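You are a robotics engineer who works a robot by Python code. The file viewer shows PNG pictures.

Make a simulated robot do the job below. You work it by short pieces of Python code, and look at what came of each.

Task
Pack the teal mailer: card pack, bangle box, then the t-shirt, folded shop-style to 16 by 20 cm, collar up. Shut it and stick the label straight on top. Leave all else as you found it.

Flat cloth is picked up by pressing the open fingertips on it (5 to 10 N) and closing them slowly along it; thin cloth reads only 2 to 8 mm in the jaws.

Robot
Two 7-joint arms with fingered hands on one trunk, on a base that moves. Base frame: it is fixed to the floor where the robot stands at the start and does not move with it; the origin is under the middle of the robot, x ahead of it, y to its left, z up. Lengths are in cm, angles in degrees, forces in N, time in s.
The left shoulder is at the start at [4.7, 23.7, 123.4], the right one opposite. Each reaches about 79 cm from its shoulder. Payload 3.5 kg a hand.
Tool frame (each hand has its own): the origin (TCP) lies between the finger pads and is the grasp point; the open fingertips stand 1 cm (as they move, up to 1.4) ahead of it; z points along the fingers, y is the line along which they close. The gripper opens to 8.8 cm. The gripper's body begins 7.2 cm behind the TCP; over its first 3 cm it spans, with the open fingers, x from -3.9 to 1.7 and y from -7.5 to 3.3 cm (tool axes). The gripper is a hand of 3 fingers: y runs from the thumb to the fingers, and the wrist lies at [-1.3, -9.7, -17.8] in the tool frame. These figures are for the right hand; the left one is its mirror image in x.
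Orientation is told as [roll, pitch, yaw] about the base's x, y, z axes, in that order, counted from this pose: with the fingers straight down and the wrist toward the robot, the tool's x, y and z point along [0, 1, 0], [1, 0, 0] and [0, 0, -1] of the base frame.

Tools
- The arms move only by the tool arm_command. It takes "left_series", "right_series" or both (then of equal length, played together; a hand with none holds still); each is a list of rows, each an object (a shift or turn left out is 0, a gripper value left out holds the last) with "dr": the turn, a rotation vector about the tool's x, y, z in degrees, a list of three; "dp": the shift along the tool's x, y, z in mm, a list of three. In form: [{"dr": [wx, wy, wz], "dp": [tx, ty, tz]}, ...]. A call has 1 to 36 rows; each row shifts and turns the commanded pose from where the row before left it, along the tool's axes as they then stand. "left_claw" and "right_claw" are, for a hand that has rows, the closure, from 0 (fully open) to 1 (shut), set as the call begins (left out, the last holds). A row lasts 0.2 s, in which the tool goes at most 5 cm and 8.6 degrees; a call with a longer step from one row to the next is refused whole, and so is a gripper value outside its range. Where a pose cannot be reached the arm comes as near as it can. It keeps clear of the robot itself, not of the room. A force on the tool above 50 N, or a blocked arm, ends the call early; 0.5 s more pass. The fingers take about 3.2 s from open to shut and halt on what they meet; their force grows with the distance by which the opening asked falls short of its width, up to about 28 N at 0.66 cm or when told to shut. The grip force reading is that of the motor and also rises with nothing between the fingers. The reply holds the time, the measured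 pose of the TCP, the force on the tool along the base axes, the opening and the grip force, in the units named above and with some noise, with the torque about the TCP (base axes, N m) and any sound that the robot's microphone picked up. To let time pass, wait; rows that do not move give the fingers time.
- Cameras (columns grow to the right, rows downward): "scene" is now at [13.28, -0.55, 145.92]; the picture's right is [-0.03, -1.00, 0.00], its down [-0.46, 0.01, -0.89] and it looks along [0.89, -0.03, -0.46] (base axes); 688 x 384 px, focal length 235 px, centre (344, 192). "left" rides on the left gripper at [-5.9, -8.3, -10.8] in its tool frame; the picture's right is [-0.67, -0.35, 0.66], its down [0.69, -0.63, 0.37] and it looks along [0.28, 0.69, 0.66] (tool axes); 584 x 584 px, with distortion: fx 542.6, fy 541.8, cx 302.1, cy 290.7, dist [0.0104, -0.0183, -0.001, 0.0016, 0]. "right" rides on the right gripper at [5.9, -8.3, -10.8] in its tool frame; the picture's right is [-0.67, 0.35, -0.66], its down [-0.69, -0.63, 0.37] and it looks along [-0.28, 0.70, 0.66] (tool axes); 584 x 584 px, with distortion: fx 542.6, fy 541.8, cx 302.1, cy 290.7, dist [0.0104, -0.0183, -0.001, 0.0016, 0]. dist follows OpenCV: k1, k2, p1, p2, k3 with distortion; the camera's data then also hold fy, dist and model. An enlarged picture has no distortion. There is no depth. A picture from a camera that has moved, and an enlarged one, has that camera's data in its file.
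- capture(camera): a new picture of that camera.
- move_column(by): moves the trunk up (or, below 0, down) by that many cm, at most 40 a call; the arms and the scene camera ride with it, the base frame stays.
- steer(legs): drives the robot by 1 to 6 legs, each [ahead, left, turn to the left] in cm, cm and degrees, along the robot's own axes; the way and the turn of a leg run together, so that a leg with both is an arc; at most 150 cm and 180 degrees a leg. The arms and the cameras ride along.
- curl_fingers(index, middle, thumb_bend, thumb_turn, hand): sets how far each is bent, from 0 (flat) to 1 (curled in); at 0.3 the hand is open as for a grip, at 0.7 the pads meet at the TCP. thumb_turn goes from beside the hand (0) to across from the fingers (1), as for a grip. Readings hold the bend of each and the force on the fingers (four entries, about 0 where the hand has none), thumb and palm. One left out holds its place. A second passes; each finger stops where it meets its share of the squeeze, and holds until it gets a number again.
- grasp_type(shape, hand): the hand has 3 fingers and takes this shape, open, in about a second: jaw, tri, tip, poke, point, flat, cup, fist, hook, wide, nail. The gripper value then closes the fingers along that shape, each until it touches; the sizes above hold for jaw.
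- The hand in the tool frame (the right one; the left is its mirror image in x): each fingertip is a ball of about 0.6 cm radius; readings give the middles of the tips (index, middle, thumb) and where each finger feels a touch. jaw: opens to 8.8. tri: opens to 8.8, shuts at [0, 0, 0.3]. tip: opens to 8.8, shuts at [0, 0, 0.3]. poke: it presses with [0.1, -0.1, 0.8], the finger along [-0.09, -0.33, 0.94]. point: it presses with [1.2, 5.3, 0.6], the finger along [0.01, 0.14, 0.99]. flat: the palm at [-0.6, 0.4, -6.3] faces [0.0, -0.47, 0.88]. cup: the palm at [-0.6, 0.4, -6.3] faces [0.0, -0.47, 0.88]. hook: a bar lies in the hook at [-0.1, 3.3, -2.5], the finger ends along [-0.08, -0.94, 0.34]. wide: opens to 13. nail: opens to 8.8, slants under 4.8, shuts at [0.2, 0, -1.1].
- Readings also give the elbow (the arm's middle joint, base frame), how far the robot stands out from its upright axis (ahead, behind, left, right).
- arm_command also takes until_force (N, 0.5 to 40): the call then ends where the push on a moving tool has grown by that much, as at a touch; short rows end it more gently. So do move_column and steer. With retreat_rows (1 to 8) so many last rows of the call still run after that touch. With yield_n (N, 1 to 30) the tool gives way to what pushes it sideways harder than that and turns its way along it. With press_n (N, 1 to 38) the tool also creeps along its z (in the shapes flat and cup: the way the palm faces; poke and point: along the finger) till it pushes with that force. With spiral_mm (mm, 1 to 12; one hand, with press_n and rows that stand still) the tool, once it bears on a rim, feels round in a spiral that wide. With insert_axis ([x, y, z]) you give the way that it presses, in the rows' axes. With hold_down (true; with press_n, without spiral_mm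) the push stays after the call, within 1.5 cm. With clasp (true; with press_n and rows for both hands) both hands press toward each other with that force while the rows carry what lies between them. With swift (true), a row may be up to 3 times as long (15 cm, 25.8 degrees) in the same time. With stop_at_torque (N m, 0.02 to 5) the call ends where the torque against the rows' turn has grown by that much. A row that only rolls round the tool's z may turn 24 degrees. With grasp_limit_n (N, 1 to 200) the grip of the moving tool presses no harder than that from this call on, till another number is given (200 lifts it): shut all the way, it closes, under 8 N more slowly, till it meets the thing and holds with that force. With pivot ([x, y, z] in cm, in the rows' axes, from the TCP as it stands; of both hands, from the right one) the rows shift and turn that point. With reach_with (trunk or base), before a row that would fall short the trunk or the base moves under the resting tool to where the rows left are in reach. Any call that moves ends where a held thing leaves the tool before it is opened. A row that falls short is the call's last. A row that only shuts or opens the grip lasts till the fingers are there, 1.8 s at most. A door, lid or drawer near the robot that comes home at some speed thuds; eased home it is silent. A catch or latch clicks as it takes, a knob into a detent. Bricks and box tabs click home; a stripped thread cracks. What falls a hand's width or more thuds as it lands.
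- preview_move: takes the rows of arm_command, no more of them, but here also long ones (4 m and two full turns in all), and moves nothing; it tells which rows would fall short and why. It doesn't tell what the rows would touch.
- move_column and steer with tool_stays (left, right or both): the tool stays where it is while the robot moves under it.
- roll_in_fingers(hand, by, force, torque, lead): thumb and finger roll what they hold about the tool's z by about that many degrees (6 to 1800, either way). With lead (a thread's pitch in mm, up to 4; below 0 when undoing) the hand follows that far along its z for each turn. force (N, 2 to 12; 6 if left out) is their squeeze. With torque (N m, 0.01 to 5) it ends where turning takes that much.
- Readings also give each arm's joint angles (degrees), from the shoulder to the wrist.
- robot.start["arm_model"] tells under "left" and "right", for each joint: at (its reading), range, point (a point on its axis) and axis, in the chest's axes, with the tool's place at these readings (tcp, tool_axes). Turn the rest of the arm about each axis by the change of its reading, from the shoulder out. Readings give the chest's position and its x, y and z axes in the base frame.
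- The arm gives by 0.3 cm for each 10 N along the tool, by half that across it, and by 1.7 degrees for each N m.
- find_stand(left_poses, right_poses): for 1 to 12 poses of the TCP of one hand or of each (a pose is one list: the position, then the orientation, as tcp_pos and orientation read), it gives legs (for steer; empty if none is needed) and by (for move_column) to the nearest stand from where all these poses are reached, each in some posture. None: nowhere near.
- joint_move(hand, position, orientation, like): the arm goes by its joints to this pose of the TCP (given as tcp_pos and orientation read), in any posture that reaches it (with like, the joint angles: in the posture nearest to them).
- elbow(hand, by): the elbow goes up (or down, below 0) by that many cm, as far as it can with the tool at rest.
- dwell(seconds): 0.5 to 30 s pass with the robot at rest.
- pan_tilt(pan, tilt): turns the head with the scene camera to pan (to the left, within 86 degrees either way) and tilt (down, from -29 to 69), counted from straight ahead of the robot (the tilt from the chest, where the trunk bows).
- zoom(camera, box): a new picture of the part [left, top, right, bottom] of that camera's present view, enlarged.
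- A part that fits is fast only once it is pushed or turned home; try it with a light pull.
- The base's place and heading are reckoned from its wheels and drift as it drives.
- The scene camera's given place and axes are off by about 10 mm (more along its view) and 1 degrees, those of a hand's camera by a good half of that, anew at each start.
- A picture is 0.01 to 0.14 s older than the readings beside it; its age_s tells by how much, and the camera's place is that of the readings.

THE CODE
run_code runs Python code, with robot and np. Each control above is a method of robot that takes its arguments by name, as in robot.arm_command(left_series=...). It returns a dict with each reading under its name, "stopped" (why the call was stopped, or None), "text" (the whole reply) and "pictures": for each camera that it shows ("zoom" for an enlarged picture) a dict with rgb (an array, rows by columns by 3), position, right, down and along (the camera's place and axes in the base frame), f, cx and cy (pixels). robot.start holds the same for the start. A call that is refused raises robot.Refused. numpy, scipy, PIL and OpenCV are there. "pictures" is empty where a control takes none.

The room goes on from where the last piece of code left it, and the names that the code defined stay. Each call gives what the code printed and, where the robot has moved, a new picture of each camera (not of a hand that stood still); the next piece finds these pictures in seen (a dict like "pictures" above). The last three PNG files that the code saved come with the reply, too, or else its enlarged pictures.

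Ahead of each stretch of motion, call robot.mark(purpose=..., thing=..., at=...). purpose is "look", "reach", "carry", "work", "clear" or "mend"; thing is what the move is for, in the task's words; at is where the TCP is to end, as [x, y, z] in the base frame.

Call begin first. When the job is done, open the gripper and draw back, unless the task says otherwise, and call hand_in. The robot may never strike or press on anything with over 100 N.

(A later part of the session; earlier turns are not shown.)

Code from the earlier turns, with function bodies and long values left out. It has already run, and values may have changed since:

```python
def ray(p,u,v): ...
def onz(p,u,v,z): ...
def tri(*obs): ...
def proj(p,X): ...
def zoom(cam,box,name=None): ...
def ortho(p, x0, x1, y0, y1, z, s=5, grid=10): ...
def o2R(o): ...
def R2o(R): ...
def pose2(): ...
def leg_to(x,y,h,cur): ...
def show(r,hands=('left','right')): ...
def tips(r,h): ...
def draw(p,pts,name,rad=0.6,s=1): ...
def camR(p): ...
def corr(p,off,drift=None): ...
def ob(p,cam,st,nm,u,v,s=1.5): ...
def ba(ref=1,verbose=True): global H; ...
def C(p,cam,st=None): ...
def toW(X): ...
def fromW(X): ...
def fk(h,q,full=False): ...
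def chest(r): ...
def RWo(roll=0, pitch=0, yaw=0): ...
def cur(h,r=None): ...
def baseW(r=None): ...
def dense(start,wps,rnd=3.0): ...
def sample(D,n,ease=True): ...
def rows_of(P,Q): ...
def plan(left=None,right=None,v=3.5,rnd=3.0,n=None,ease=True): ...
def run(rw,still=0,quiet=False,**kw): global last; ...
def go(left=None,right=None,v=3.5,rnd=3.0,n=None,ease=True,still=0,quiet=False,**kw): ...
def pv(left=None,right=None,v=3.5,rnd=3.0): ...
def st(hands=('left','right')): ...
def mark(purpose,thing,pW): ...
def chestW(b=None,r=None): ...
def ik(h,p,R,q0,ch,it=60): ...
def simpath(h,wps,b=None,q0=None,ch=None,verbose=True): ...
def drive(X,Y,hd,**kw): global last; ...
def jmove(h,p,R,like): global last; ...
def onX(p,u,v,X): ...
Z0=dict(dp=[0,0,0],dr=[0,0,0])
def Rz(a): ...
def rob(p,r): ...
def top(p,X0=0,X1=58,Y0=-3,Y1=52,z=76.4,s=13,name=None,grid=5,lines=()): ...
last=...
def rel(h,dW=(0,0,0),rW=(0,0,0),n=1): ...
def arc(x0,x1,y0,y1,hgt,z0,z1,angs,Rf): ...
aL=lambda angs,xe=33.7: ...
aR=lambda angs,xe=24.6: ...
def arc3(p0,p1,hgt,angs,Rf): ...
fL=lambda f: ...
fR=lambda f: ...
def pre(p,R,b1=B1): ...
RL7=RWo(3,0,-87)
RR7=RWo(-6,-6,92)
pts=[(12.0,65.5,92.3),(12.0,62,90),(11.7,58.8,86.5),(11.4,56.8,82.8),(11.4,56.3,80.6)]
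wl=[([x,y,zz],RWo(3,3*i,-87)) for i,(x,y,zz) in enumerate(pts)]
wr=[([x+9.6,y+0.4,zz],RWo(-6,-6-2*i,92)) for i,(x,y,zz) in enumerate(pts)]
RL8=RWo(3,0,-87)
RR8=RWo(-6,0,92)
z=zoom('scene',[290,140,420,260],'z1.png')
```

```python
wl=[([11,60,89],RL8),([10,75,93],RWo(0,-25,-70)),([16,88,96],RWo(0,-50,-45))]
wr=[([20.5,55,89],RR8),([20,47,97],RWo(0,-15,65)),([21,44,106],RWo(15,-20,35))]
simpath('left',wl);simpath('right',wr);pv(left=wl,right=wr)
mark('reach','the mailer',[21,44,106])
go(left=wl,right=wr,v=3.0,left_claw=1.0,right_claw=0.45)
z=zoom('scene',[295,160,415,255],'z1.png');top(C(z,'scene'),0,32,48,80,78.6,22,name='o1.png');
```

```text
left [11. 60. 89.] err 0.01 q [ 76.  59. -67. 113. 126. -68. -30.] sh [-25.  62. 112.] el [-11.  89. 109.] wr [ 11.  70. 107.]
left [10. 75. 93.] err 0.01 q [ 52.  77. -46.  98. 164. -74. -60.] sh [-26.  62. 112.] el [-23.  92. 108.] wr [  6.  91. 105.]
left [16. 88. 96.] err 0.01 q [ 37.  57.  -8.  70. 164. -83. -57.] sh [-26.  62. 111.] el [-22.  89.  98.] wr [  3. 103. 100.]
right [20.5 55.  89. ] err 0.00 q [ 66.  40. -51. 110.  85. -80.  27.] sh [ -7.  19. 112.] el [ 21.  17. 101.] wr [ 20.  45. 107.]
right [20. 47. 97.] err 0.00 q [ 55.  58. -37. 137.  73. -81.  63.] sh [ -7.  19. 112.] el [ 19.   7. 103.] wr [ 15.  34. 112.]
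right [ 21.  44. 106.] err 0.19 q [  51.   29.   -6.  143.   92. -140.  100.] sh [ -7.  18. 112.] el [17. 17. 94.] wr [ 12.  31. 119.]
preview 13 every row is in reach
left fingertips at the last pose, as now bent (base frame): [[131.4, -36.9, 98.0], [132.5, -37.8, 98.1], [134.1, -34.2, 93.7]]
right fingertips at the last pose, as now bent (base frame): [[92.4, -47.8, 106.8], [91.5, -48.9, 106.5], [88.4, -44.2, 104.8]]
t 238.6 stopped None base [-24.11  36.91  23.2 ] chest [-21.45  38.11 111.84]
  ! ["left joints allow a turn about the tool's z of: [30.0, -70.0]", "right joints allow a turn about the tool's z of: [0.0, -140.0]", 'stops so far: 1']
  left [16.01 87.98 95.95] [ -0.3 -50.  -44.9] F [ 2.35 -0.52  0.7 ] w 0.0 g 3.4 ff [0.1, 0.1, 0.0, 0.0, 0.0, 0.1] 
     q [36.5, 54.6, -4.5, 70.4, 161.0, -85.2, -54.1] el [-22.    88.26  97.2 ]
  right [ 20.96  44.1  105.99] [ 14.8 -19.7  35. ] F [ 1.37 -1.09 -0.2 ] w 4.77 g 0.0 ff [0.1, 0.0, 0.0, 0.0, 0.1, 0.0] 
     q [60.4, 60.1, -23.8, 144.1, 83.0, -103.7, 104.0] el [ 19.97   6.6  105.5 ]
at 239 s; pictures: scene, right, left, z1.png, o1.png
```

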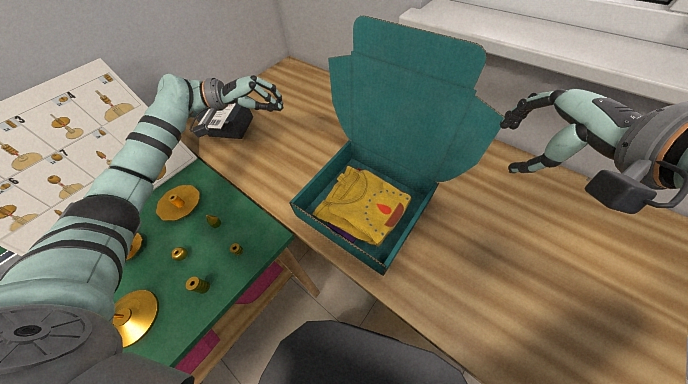

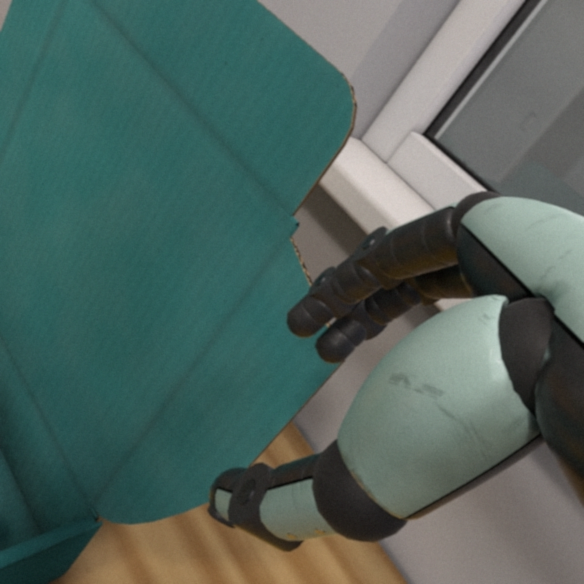

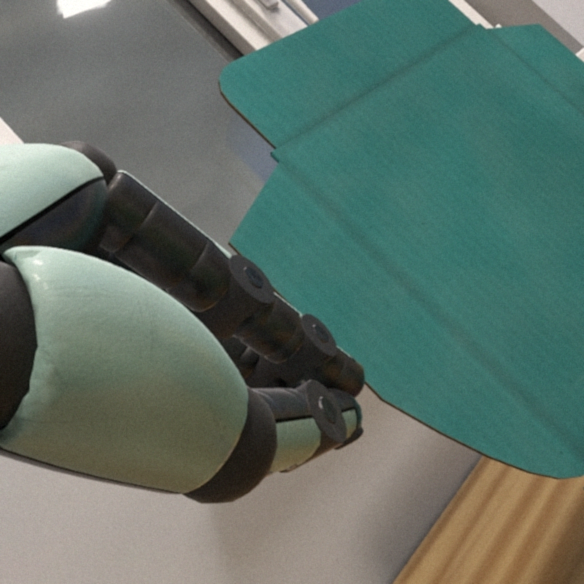

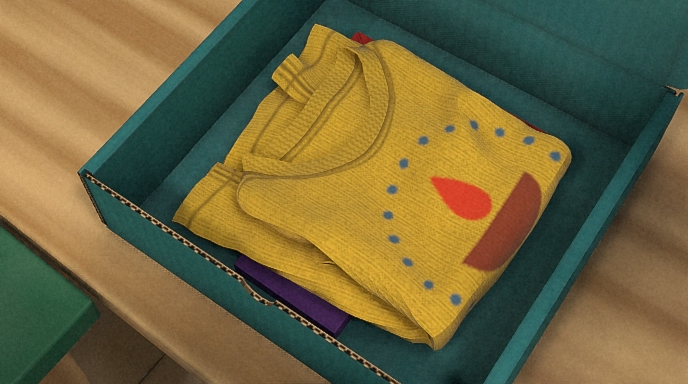

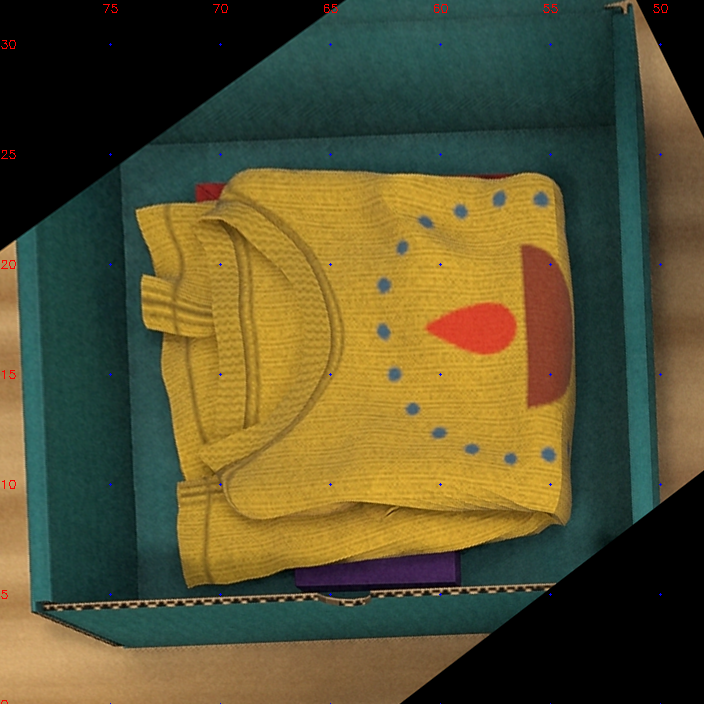

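```python
RL9=RWo(0,0,0)
wl=[([16,76,90],RWo(0,-20,-20)),([16.3,65,84],RL9),([16.3,64.8,79.9],RL9)]
simpath('left',wl);pv(left=wl)
mark('mend','the t-shirt',[14.8,66.8,79.5])
go(left=wl,v=2.6,rnd=1.5,left_claw=0.0,quiet=True)
run({'left':[Z0]*8},press_n=2.5)
print(toW(tips(last,'left')))
p,R=cur('left')
go(left=[([14.8,66.8,p[2]],Rz(7)@R)],n=8,ease=False)
print(toW(tips(last,'left')))
z=zoom('scene',[295,160,415,255],'z1.png');top(C(z,'scene'),0,32,48,80,78.6,22,name='o1.png');
```

```text
left [16. 76. 90.] err 0.02 q [ 39.  72. -34. 117.  79. -40.  17.] sh [-26.  62. 111.] el [-25.  91. 104.] wr [  2.  82. 103.]
left [16.3 65.  84. ] err 0.02 q [ 52.  47. -49. 120.  63. -92.  77.] sh [-26.  62. 112.] el [-14.  86.  97.] wr [  7.  66. 102.]
left [16.3 64.8 79.9] err 0.01 q [ 48.  45. -52. 117.  56. -86.  74.] sh [-26.  62. 112.] el [-15.  85.  95.] wr [ 7. 66. 98.]
preview 12 every row is in reach
left fingertips at the last pose, as now bent (base frame): [[109.7, -39.3, 79.6], [111.1, -39.0, 79.6], [110.2, -38.4, 79.7]]
t 244.9 stopped None base [-24.11  36.91  23.2 ] chest [-21.42  38.02 111.8 ]
  ! ['left_mean force: [-0.26, 0.15, 0.68]', 'right_mean force: [-0.34, -1.28, -0.58]', "left joints allow a turn about the tool's z of: [280.0, -80.0]", 'stops so far: 1']
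  left [16.4  64.88 79.52] [-0.1 -0.2  0.1] F [-0.52 -0.84  0.6 ] w 8.14 g 0.0 ff [0.1, 0.0, 0.0, 0.2, 0.1, 0.0] 
     q [42.5, 41.0, -44.4, 116.9, 54.9, -89.9, 68.9] el [-16.11  83.24  92.5 ]
[[21.36 64.41 79.4 ]
 [21.44 65.79 79.29]
 [11.37 64.82 79.4 ]]
t 247.3 stopped None base [-24.11  36.91  23.2 ] chest [-21.43  38.02 111.8 ]
  ! ["left joints allow a turn about the tool's z of: [290.0, -80.0]", 'stops so far: 1']
  left [14.85 66.78 79.54] [ 0.2 -0.2  6.8] F [-0.08 -0.59  1.  ] w 8.14 g 0.0 ff [0.0, 0.0, 0.0, 0.0, 0.0, 0.0] 
     q [39.5, 42.7, -42.7, 120.1, 53.4, -94.5, 76.1] el [-17.76  83.76  92.2 ]
[[19.88 66.9  79.39]
 [19.75 68.27 79.31]
 [ 9.85 66.14 79.42]]
at 248 s; pictures: scene, left, z1.png, o1.png
```

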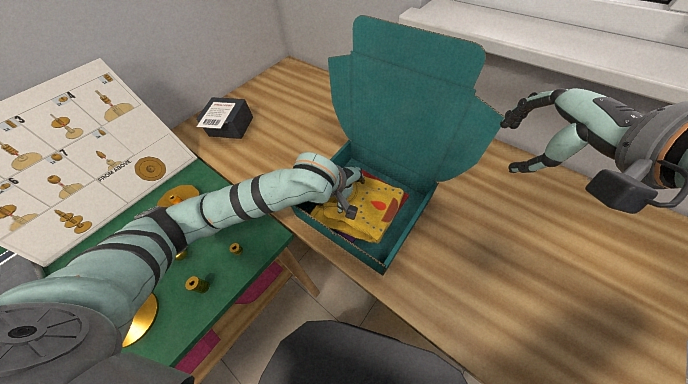

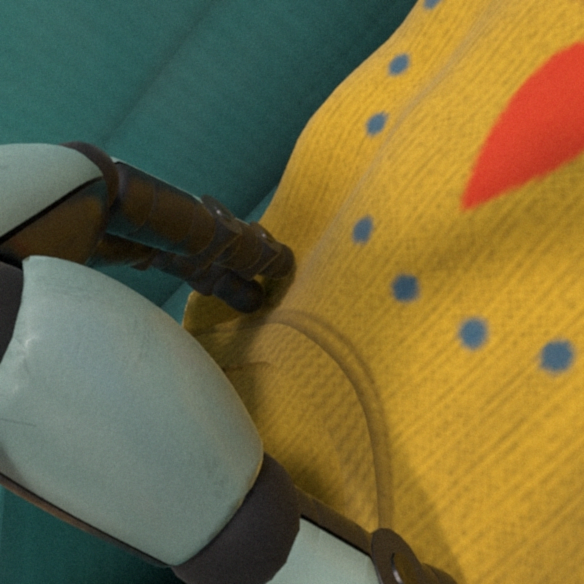

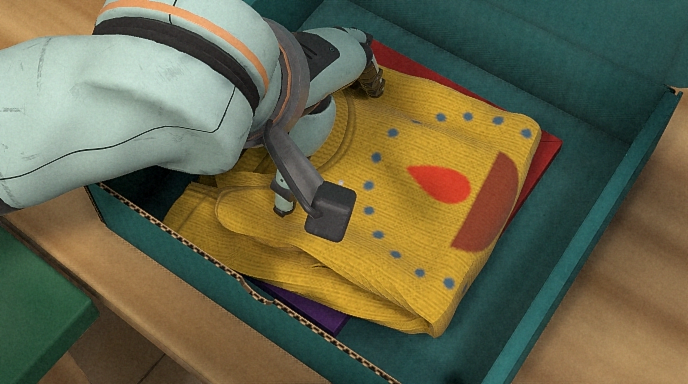

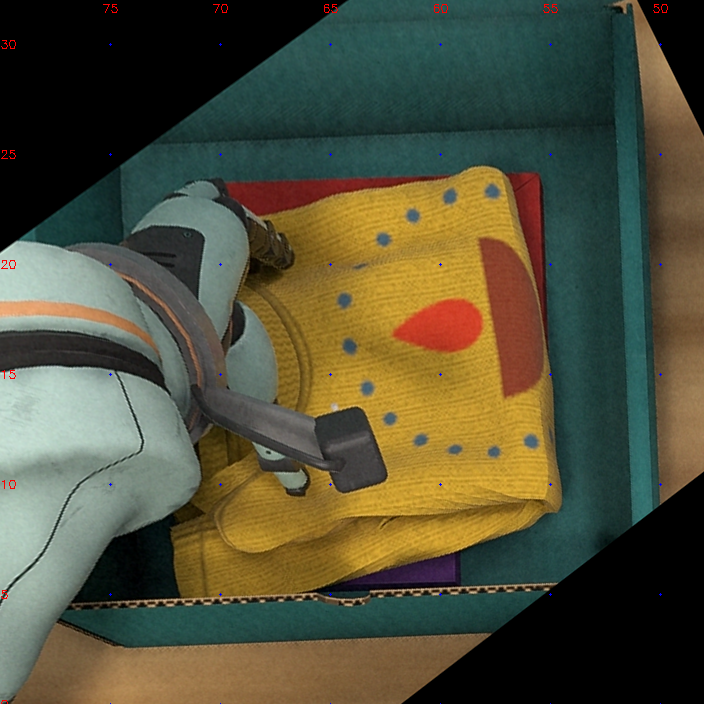

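```python
mark('mend','the t-shirt',[17,64.4,79.45])
go(left=[([17.0,64.4,79.45],RWo(0,0,-3))],n=9,ease=False,quiet=True)
go(left=[([17.0,64.4,83],RWo(0,0,-3)),([12,72,89],RWo(3,0,-60))],v=2.4,rnd=1.5)
z=zoom('scene',[295,160,415,255],'z1.png');top(C(z,'scene'),0,32,48,80,78.6,22,name='o1.png');
```

```text
t 255.6 stopped None base [-24.11  36.91  23.2 ] chest [-21.42  38.08 111.8 ]
  ! ["left joints allow a turn about the tool's z of: [230.0, -120.0]", 'stops so far: 1']
  left [12.01 71.95 88.9 ] [  2.9  -0.3 -60.1] F [ 0.36  0.46 -0.2 ] w 8.14 g 0.0 ff [0.0, 0.0, 0.0, 0.0, 0.0, 0.1] 
     q [48.2, 61.9, -32.3, 110.4, 116.7, -82.8, -13.7] el [-19.47  89.84 101.8 ]
at 257 s; pictures: scene, left, z1.png, o1.png
```

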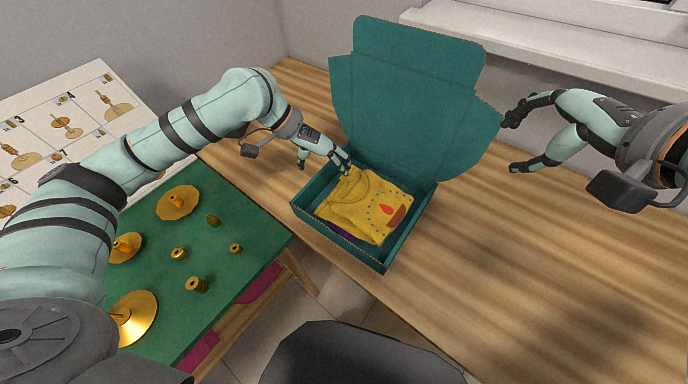

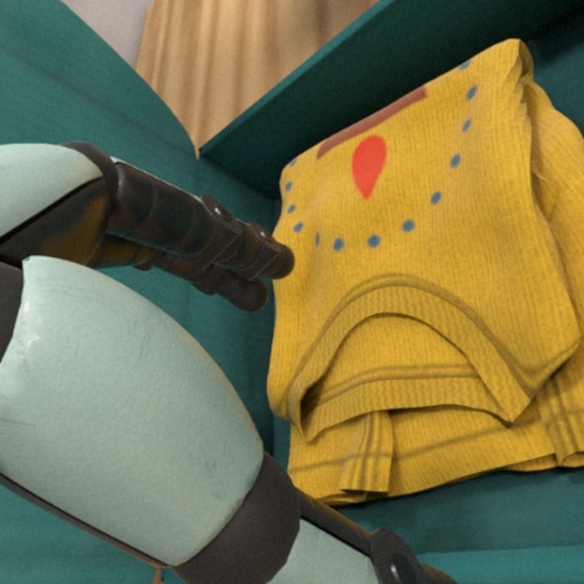

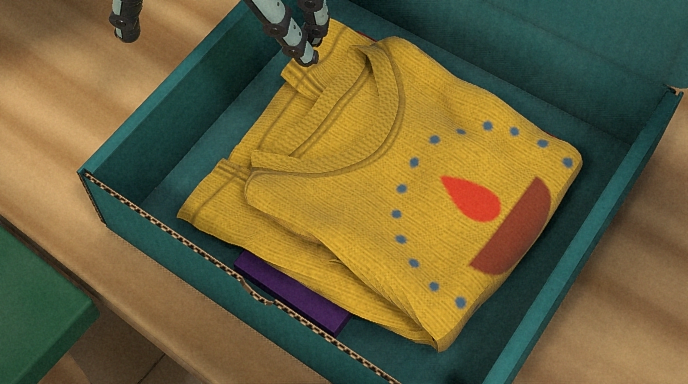

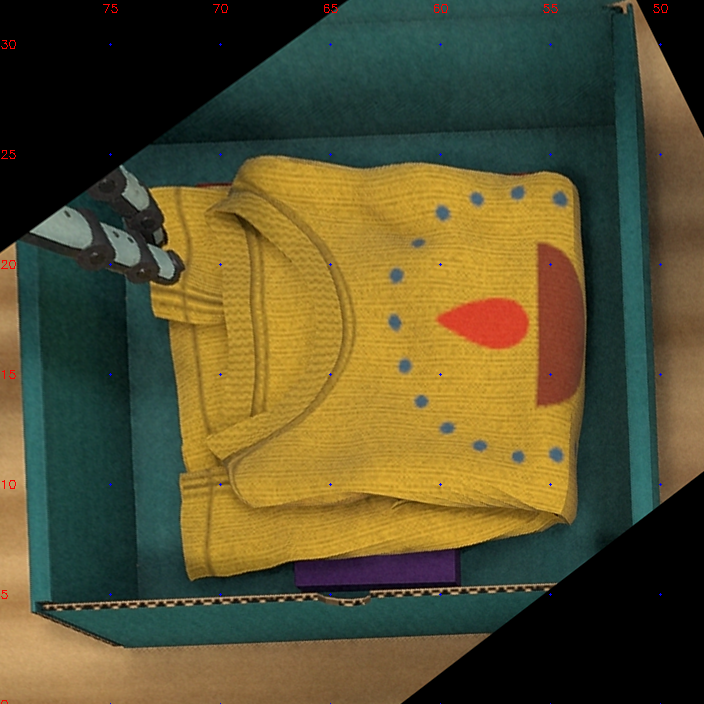

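```python
Zc=C(z,'scene');Ll=C(seen['left'],'left');M_sh=z
for n,a,b in [('near tip',(251,153),(511,422)),('far tip',(354,45),(309,443)),('fold near',(440,348),(519,42)),('near shoulder',(247,200),(578,345)),('hem flap far',(281,74),(388,492)),('hem flap near',(222,160),(560,465)),('flame tip',(440,177),(368,199)),('dot far',(568,162),(294,160))]:
    X,e=tri((Zc,*a),(Ll,*b));print(n,toW(X),np.round(e[0],2))
print('hem near corner',toW(onz(Zc,177,216,77.0)),'hem far corner',toW(onz(Ll,290,478,77.2)),toW(onz(Zc,326,18,77.2)),'far shoulder',toW(onz(Zc,400,38,79)),toW(onz(Ll,268,400,79)),'far fold',toW(onz(Zc,580,152,78.5)),'fold mid',toW(onz(Zc,535,250,78.2)))
top(Ll,2,30,50,78,78.8,22,name='o2.png');
```

```text
near tip [11.89 70.68 78.45] 0.01
far tip [22.14 70.27 78.82] 0.21
fold near [ 8.21 54.   79.44] 0.07
near shoulder [ 8.94 68.51 78.91] 0.04
hem flap far [17.51 72.81 78.78] 0.09
hem flap near [10.73 72.24 77.58] 0.02
flame tip [16.23 59.58 80.83] 0.05
dot far [21.46 54.16 80.85] 0.1
hem near corner [ 6.16 72.11 77.  ] hem far corner [24.73 71.44 77.2 ] [24.14 74.18 77.2 ] far shoulder [24.55 68.18 79.  ] [24.74 67.62 79.  ] far fold [24.12 54.31 78.5 ] fold mid [16.86 53.11 78.2 ]
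at 257 s; pictures: o2.png
```

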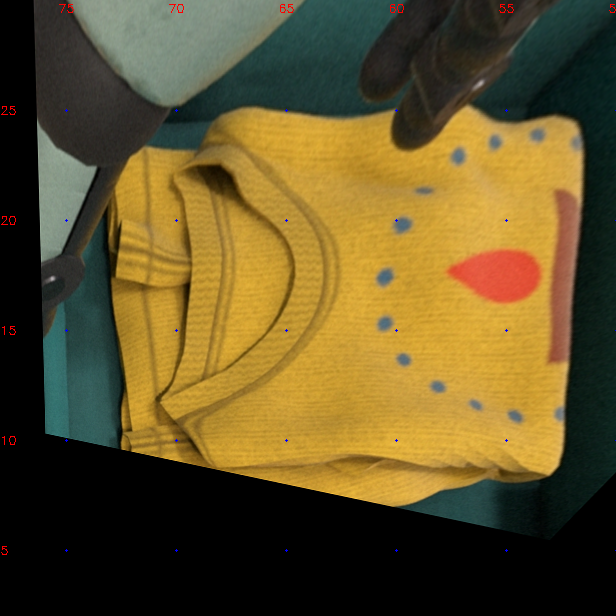

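```python
RLa=RWo(3,-2,-88);RRa=RWo(-7,0,92)
wl=[([11.2,69.05,84],RLa),([11.2,69.05,79.9],RLa)]
wr=[([20,52,96],RWo(0,-8,70)),([21.5,66,87],RRa),([21.9,68.8,83],RRa),([21.9,68.8,79.9],RRa)]
simpath('right',wr);pv(left=wl,right=wr)
mark('mend','the t-shirt',[20,69.9,80.3])
go(left=wl,right=wr,v=3.0,rnd=1.5,left_claw=0.6,right_claw=0.6,quiet=True)
run({'left':[Z0]*8,'right':[Z0]*8},press_n=5.5)
print(toW(tips(last,'left')),toW(tips(last,'right')))
```

```text
right [20. 52. 96.] err 0.00 q [ 61.  43. -38. 125.  81. -93.  58.] sh [ -7.  19. 112.] el [ 20.  14. 100.] wr [ 17.  40. 112.]
right [21.5 66.  87. ] err 0.00 q [ 70.  18. -49.  85.  77. -81.  19.] sh [ -7.  19. 112.] el [18. 28. 99.] wr [ 21.  56. 105.]
right [21.9 68.8 83. ] err 0.01 q [ 70.  12. -50.  73.  72. -73.  12.] sh [ -7.  19. 112.] el [17. 31. 98.] wr [ 21.  59. 101.]
right [21.9 68.8 79.9] err 0.01 q [ 67.  11. -51.  70.  69. -69.   8.] sh [ -7.  19. 112.] el [16. 31. 96.] wr [21. 59. 98.]
preview 15 every row is in reach
left fingertips at the last pose, as now bent (base frame): [[108.8, -33.5, 79.8], [108.9, -35.0, 79.7], [118.7, -32.4, 79.6]]
right fingertips at the last pose, as now bent (base frame): [[117.8, -43.0, 79.7], [118.0, -44.4, 79.8], [111.8, -44.5, 79.8]]
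t 265.4 stopped None base [-24.11  36.91  23.2 ] chest [-21.55  38.11 111.83]
  ! ['left_mean force: [0.82, -0.54, 1.81]', 'right_mean force: [-0.6, -0.59, 2.36]', "left joints allow a turn about the tool's z of: [90.0, -170.0]", "right joints allow a turn about the tool's z of: [80.0, -50.0]", 'stops so far: 1']
  left [11.2  69.11 79.04] [  2.9  -2.3 -88.2] F [0.63 0.93 5.  ] w 3.4 g 0.0 ff [0.0, 0.0, 0.1, 0.1, 0.1, 0.0] 
     q [45.5, 49.0, -38.4, 95.9, 123.3, -93.3, -44.9] el [-16.82  86.26  96.1 ]
  right [22.05 68.87 79.17] [-7.  -0.1 91.7] F [ 0.75 -0.4   4.9 ] w 3.44 g 0.1 ff [0.0, 0.0, 0.0, 0.0, 0.1, 0.0] 
     q [67.6, 11.1, -52.5, 69.4, 69.1, -67.4, 8.1] el [15.83 30.76 96.4 ]
[[10.82 66.84 78.73]
 [12.18 66.79 78.86]
 [11.11 71.46 78.79]] [[21.53 71.2  78.79]
 [22.92 71.35 78.9 ]
 [22.19 66.42 78.82]]
at 265 s; pictures: scene, right, left
```

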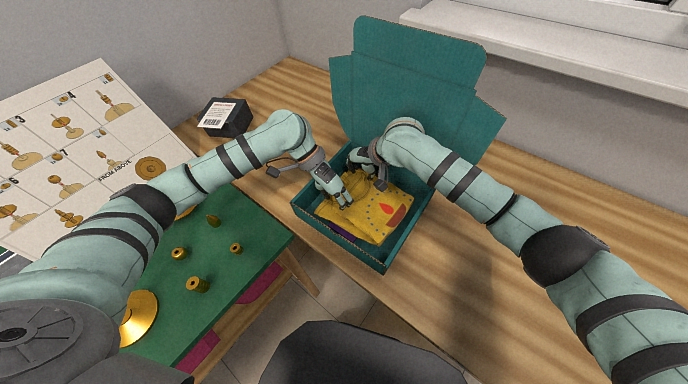

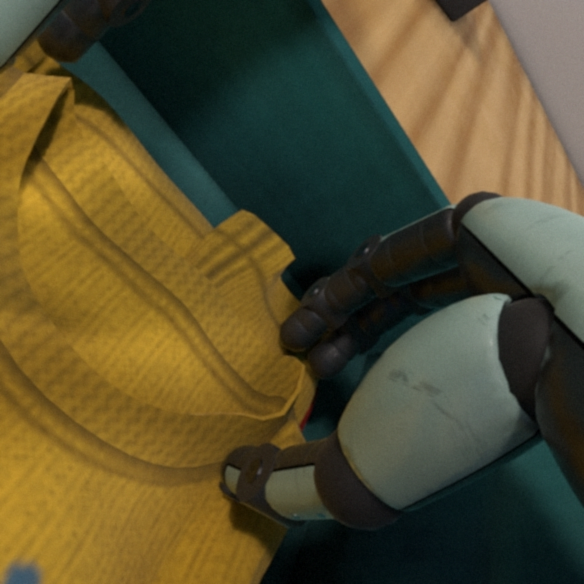

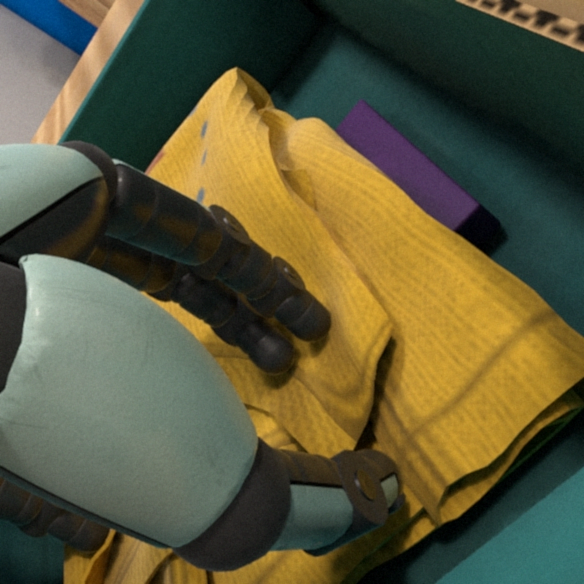

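```python
run({'left':[Z0]*2,'right':rel('right',(0,0,0.1),(3,0,0),2)},quiet=True)
print(toW(tips(last,'right')))
run({'left':[dict(dp=[0,16/7,0],dr=[0,0,0])]*7+[Z0]*3,'right':[dict(dp=[0,-16/7,0],dr=[0,0,0])]*7+[Z0]*3},left_claw=1.0,right_claw=1.0)
pl,pr=cur('left')[0],cur('right')[0]
go(left=[([pl[0],pl[1],82.5],RLa)],right=[([pr[0],pr[1],82.5],RRa)],v=0.9)
z=zoom('scene',[295,150,415,255],'z1.png')
```

```text
[[21.49 71.23 78.95]
 [22.88 71.37 79.07]
 [22.2  66.33 78.96]]
t 268.8 stopped None base [-24.11  36.91  23.2 ] chest [-21.48  38.11 111.81]
  ! ['left_mean force: [-0.14, -0.69, 3.85]', 'right_mean force: [-0.19, -0.53, 5.99]', "left joints allow a turn about the tool's z of: [90.0, -170.0]", "right joints allow a turn about the tool's z of: [90.0, -60.0]", 'stops so far: 1']
  left [11.29 67.49 79.02] [  2.9  -2.1 -88.3] F [0.96 0.38 2.2 ] w 0.0 g 28.3 ff [0.0, 0.0, 0.1, 0.0, 0.0, 0.1] 
     q [45.8, 47.9, -39.4, 97.7, 121.3, -92.1, -42.7] el [-16.36  85.9   95.8 ]
  right [22.16 67.25 79.12] [-7.2 -3.  92.1] F [ 1.01 -0.74  5.  ] w 0.0 g 28.5 ff [0.0, 0.1, 0.0, 0.0, 0.0, 0.0] 
     q [64.0, 14.8, -51.9, 75.8, 67.9, -65.5, 7.7] el [16.19 28.19 95.2 ]
t 270.6 stopped None base [-24.11  36.91  23.2 ] chest [-21.4   38.18 111.81]
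  ! ["left joints allow a turn about the tool's z of: [90.0, -170.0]", "right joints allow a turn about the tool's z of: [80.0, -60.0]", 'stops so far: 1']
  left [11.28 67.53 82.35] [  3.3  -1.8 -87.8] F [ 0.12  0.89 -0.7 ] w 0.0 g 2.9 ff [0.1, 0.1, 0.0, 0.0, 0.0, 0.0] 
     q [48.3, 50.8, -38.8, 101.6, 124.0, -92.7, -38.3] el [-16.22  86.99  97.6 ]
  right [22.16 67.28 82.33] [-6.8 -0.4 91.8] F [ 0.85 -1.22 -0.4 ] w 0.0 g 27.7 ff [0.0, 0.0, 0.1, 0.0, 0.1, 0.0] 
     q [68.1, 15.5, -51.3, 77.5, 72.2, -72.8, 13.0] el [17.2  28.96 97.2 ]
at 271 s; pictures: scene, right, left, z1.png
```

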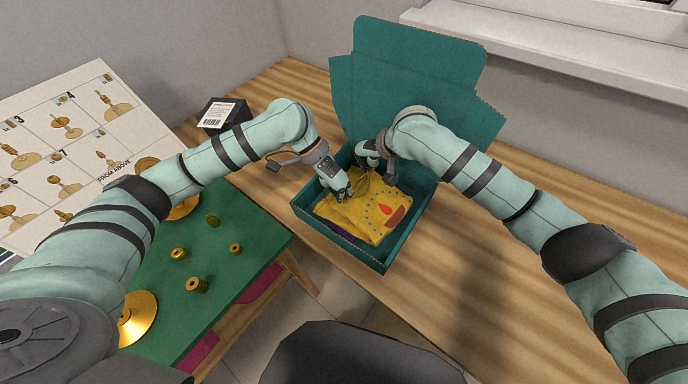

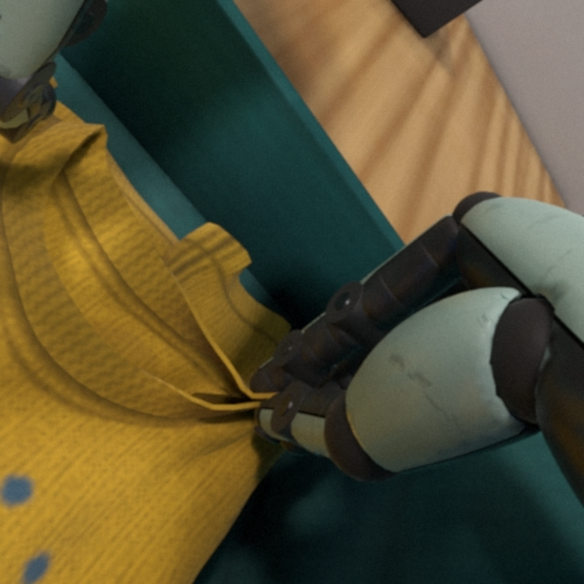

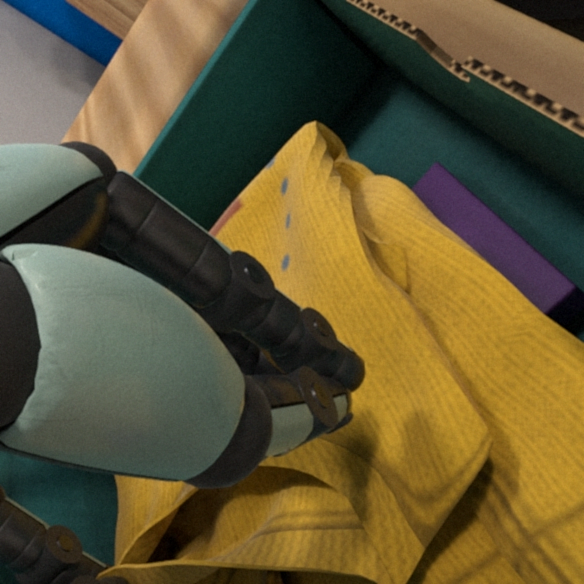

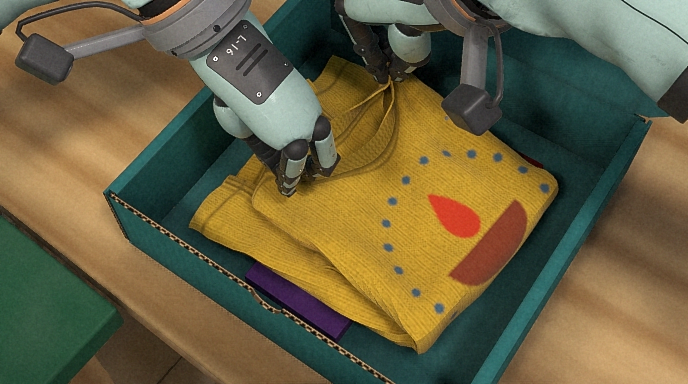

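```python
Ll=C(seen['left'],'left');print(toW(onz(Ll,491,441,78.9)),toW(onz(Ll,420,575,78.6)))
RLa=RWo(3,-7.5,-88)
go(left=[([11.0,68.9,81.5],RLa),([11.0,68.9,79.5],RLa)],right=[([22.1,67.3,81],RRa)],n=8,rnd=0.8,left_claw=0.57,quiet=True)
run({'left':[Z0]*7},press_n=6.5);print(toW(tips(last,'left')))
run({'left':[dict(dp=[0,17/7,0],dr=[0,0,0])]*7+[Z0]*3},left_claw=1.0,press_n=6.5)
pl,pr=cur('left')[0],cur('right')[0]
go(left=[([pl[0],pl[1],82],RWo(3,-5,-88))],right=[([pr[0],pr[1],82],RRa)],v=0.9)
z=zoom('scene',[295,150,415,255],'z1.png')
```

```text
[ 9.46 69.31 78.9 ] [13.06 70.76 78.6 ]
t 274.4 stopped None base [-24.11  36.91  23.2 ] chest [-21.47  38.15 111.82]
  ! ['left_mean force: [0.59, -0.87, 2.33]', 'right_mean force: [-0.28, -2.15, 0.87]', "left joints allow a turn about the tool's z of: [90.0, -180.0]", 'stops so far: 1']
  left [11.04 68.76 78.76] [  2.9  -7.9 -88.1] F [1.78 1.28 6.8 ] w 3.7 g 0.1 ff [0.0, 0.0, 0.0, 0.1, 0.0, 0.1] 
     q [43.4, 48.3, -36.7, 93.7, 127.6, -92.6, -49.2] el [-17.45  86.04  95.4 ]
[[10.63 66.18 78.8 ]
 [12.08 66.3  78.85]
 [10.97 71.17 78.09]]
t 276.8 stopped None base [-24.11  36.91  23.2 ] chest [-21.5   38.15 111.82]
  ! ['left_mean force: [1.96, -0.17, 6.97]', 'right_mean force: [-0.26, -2.15, 0.86]', "left joints allow a turn about the tool's z of: [80.0, -170.0]", 'stops so far: 1']
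  left [11.09 67.11 79.09] [  2.9  -7.6 -88.1] F [0.08 2.11 7.1 ] w 0.0 g 28.0 ff [0.0, 0.0, 0.0, 0.0, 0.0, 0.0] 
     q [43.9, 47.5, -37.6, 95.9, 125.6, -91.2, -46.7] el [-17.08  85.79  95.2 ]
t 278.4 stopped None base [-24.11  36.91  23.2 ] chest [-21.39  38.18 111.8 ]
  ! ["left joints allow a turn about the tool's z of: [90.0, -170.0]", "right joints allow a turn about the tool's z of: [80.0, -60.0]", 'stops so far: 1']
  left [11.13 67.12 81.7 ] [  2.9  -4.9 -88.1] F [0.29 0.67 0.7 ] w 0.0 g 27.9 ff [0.0, 0.0, 0.0, 0.0, 0.0, 0.0] 
     q [46.9, 50.0, -38.4, 100.0, 125.9, -91.9, -41.2] el [-16.55  86.73  96.9 ]
  right [22.06 67.25 81.95] [-7.   0.2 92.3] F [ 1.35 -0.48 -0.4 ] w 0.0 g 28.3 ff [0.0, 0.0, 0.0, 0.0, 0.0, 0.0] 
     q [68.1, 15.2, -51.7, 77.1, 72.2, -72.8, 12.3] el [17.12 29.07 97.11]
at 278 s; pictures: scene, right, left, z1.png
```

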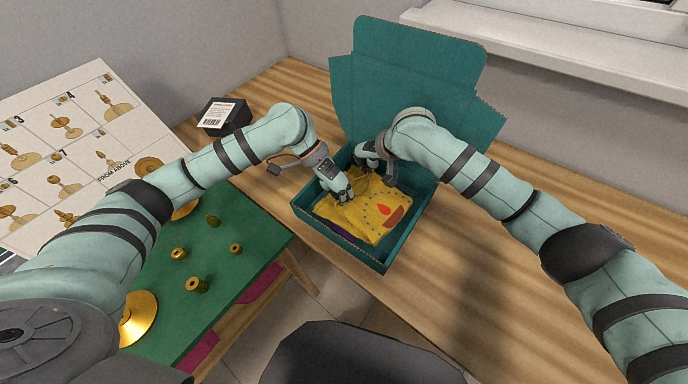

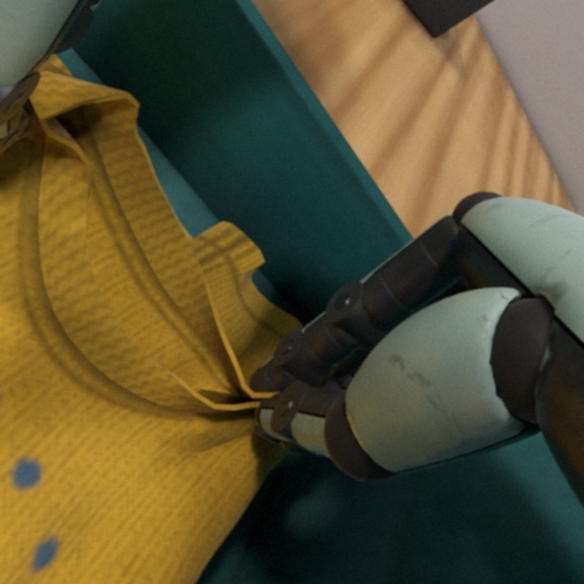

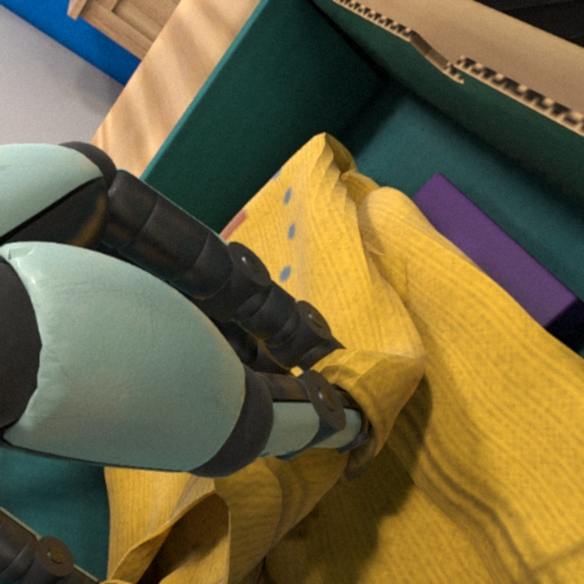

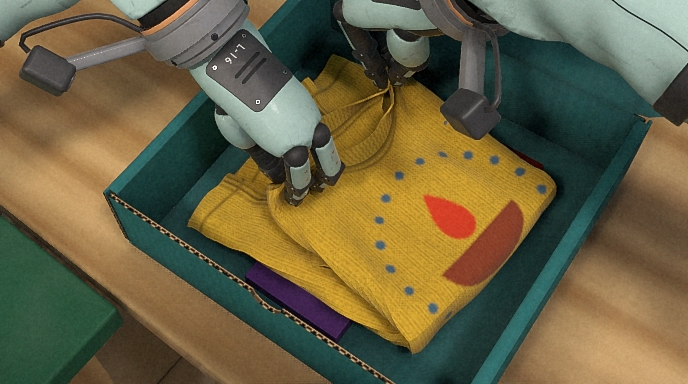

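```python
RLb=RWo(3,-12,-83);RRb=RWo(-6,12,97)
go(left=[([9.4,68.4,82.3],RWo(3,-8,-85)),([9.1,69.0,79.9],RLb)],right=[([20.7,69.1,82.5],RWo(-6,6,95)),([20.4,69.8,80.2],RRb)],v=0.7,rnd=0.8)
z=zoom('scene',[295,160,415,255],'z1.png');top(C(z,'scene'),0,32,48,80,78.6,22,name='o1.png');
```

```text
t 281.1 stopped None base [-24.11  36.91  23.2 ] chest [-21.43  38.2  111.8 ]
  ! ["left joints allow a turn about the tool's z of: [80.0, -160.0]", "right joints allow a turn about the tool's z of: [80.0, -30.0]", 'stops so far: 1']
  left [ 9.06 69.   80.  ] [  2.8 -11.7 -82.9] F [ 1.25 -0.47  1.  ] w 0.0 g 27.4 ff [0.0, 0.0, 0.0, 0.1, 0.0, 0.0] 
     q [37.8, 52.4, -32.8, 99.8, 128.8, -87.5, -47.9] el [-20.76  86.99  95.5 ]
  right [20.46 69.85 80.2 ] [-6.1 11.7 96.6] F [ 0.86 -1.12  0.7 ] w 0.0 g 28.6 ff [0.0, 0.0, 0.1, 0.0, 0.0, 0.0] 
     q [76.4, 4.6, -54.7, 58.4, 79.0, -79.6, 7.5] el [14.94 35.42 99.9 ]
at 281 s; pictures: scene, right, left, z1.png, o1.png
```

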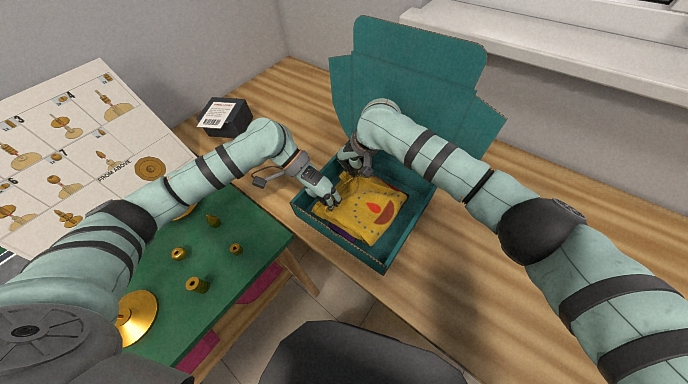

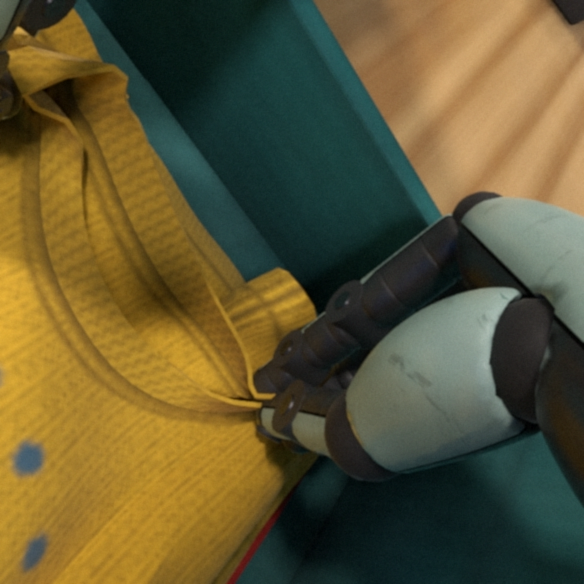

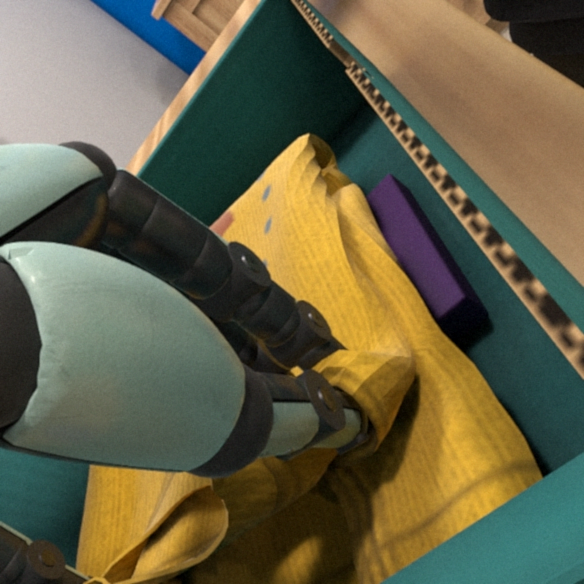

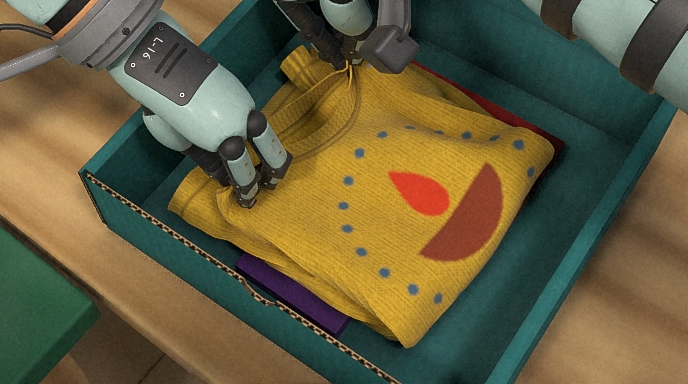

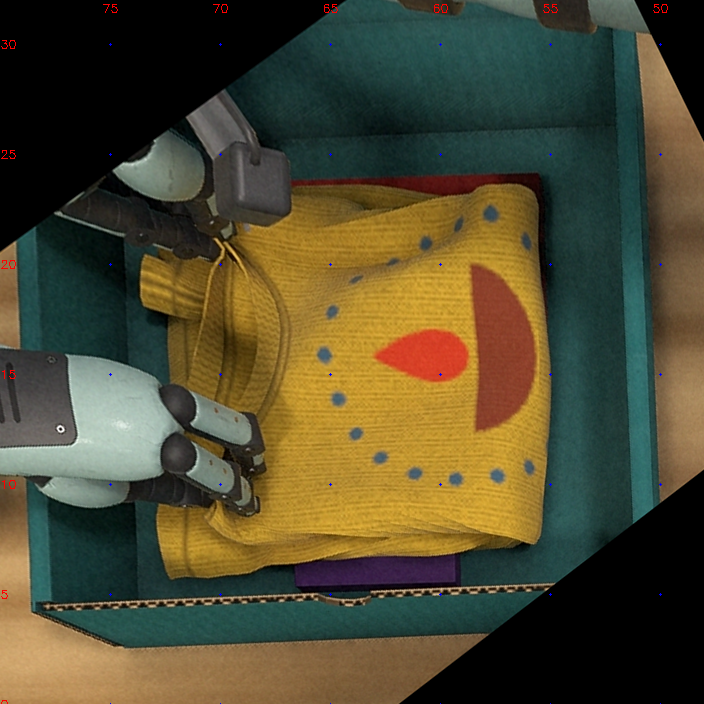

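```python
go(left=[([9.2,67.7,80.0],RLb)],right=[([20.6,68.4,80.2],RRb)],v=0.5,quiet=True)
mark('clear','the t-shirt',[20.4,68.8,85])
RL8=RWo(3,0,-83);RR8=RWo(-6,0,97)
go(left=[([9.2,68.1,80.6],RL8)],right=[([20.6,68.8,80.7],RR8)],n=5,ease=False,still=4,left_claw=0.45,right_claw=0.45,quiet=True)
go(left=[([9.2,68.1,85],RL8)],right=[([20.6,68.8,85],RR8)],v=1.0)
z=zoom('scene',[295,160,415,255],'z1.png');top(C(z,'scene'),0,32,48,80,78.6,22,name='o1.png');
```

```text
t 286.0 stopped None base [-24.11  36.91  23.2 ] chest [-21.41  38.2  111.8 ]
  ! ["left joints allow a turn about the tool's z of: [80.0, -130.0]", "right joints allow a turn about the tool's z of: [80.0, -50.0]", 'stops so far: 1']
  left [ 9.2  68.13 84.97] [  3.   -0.3 -83. ] F [0.57 0.53 0.1 ] w 4.74 g 0.1 ff [0.1, 0.1, 0.1, 0.0, 0.1, 0.0] 
     q [47.8, 57.2, -37.8, 109.9, 123.6, -89.4, -31.1] el [-18.21  88.67  99.7 ]
  right [20.58 68.87 85.02] [-6.  -0.2 97.1] F [ 0.28 -0.14 -0.8 ] w 4.88 g 0.1 ff [0.0, 0.0, 0.0, 0.0, 0.0, 0.1] 
     q [71.7, 13.5, -50.3, 75.9, 78.4, -75.8, 9.4] el [17.23 30.67 98.7 ]
at 286 s; pictures: scene, right, left, z1.png, o1.png
```

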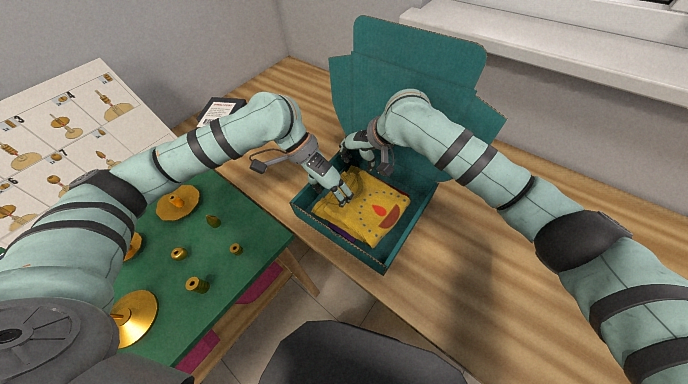

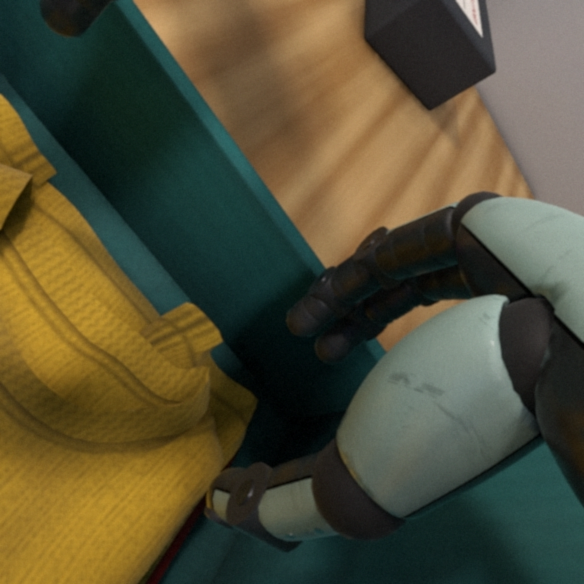

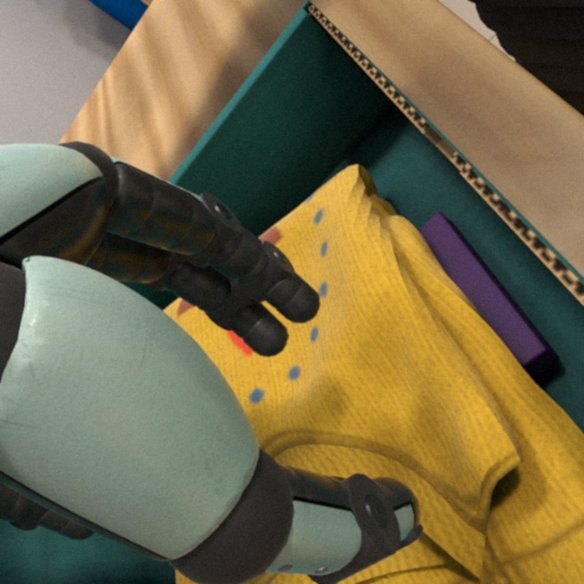

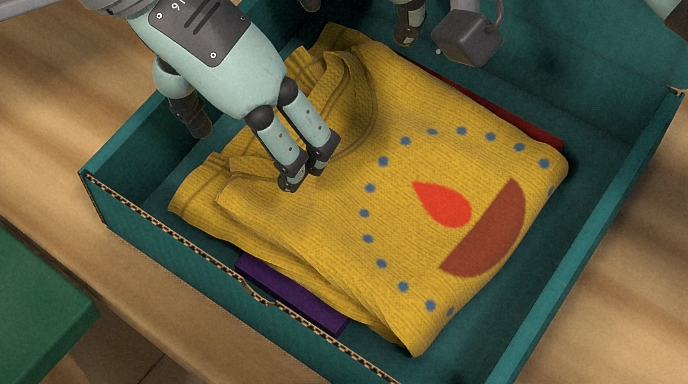

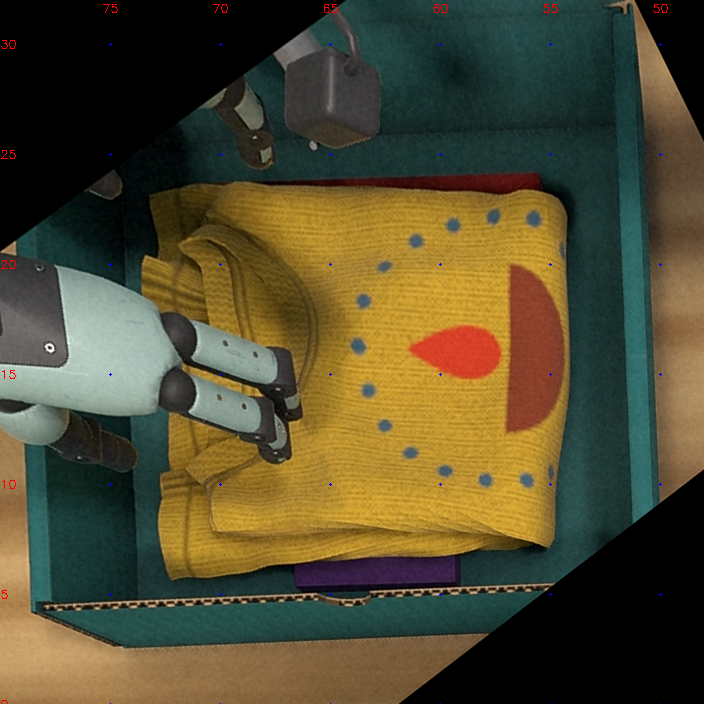

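```python
N_sh=z
RLp=RWo(0,-52,-43);RRh=RWo(52,0,2.5)
wl=[([9,70,90],RL8),([11,79,94],RWo(0,-25,-65)),([22,86.5,96],RLp)]
wr=[([19.5,65,92],RR8),([19,57,103],RWo(15,-10,60)),([22,50,110],RWo(40,-5,20)),([27.5,48,112],RRh)]
qL=simpath('left',wl+[([31,80.7,96],RLp),([22.5,74,96],RLp)]);qR=simpath('right',wr+[([28.3,55.5,109.5],RRh)]);pv(left=wl,right=wr)
```

```text
left [ 9. 70. 90.] err 0.01 q [ 53.  62. -36. 110. 132. -93. -29.] sh [-26.  62. 112.] el [-18.  90. 103.] wr [  8.  80. 108.]
left [11. 79. 94.] err 0.03 q [ 41.  65. -20.  91. 154. -89. -43.] sh [-26.  62. 111.] el [-23.  91. 102.] wr [  5.  94. 106.]
left [22.  86.5 96. ] err 0.02 q [ 46.  49. -10.  63. 157. -80. -58.] sh [-26.  62. 111.] el [-17.  87.  97.] wr [  8. 101.  99.]
left [31.  80.7 96. ] err 0.03 q [ 58.  38. -16.  51. 149. -74. -62.] sh [-26.  62. 112.] el [-9. 84. 98.] wr [17. 95. 99.]
left [22.5 74.  96. ] err 0.03 q [ 38.  47. -15.  91. 140. -53. -55.] sh [-26.  62. 111.] el [-19.  86.  94.] wr [ 9. 89. 99.]
right [19.5 65.  92. ] err 0.01 q [ 74.  22. -48.  91.  87. -86.  21.] sh [ -7.  19. 112.] el [ 20.  28. 101.] wr [ 20.  55. 110.]
right [ 19.  57. 103.] err 0.01 q [ 72.  40. -37. 118.  88. -91.  74.] sh [ -7.  19. 112.] el [ 22.  19. 104.] wr [ 18.  43. 118.]
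right [ 22.  50. 110.] err 0.00 q [ 69.  56. -27. 131.  88. -96. 123.] sh [ -7.  19. 112.] el [ 22.  11. 107.] wr [ 16.  35. 122.]
right [ 27.5  48.  112. ] err 0.01 q [ 65.  58. -23. 129.  82. -95. 138.] sh [ -7.  19. 112.] el [ 21.   9. 107.] wr [ 18.  33. 122.]
right [ 28.3  55.5 109.5] err 0.01 q [ 70.  45. -33. 120.  70. -96. 139.] sh [ -7.  19. 112.] el [ 22.  16. 105.] wr [ 19.  40. 119.]
preview 20 every row is in reach
left fingertips at the last pose, as now bent (base frame): [[130.6, -43.1, 98.3], [131.7, -44.0, 98.2], [133.3, -40.3, 93.6]]
right fingertips at the last pose, as now bent (base frame): [[96.1, -55.0, 112.3], [95.3, -55.2, 111.1], [94.7, -49.0, 111.9]]
at 286 s; pictures: scene
```

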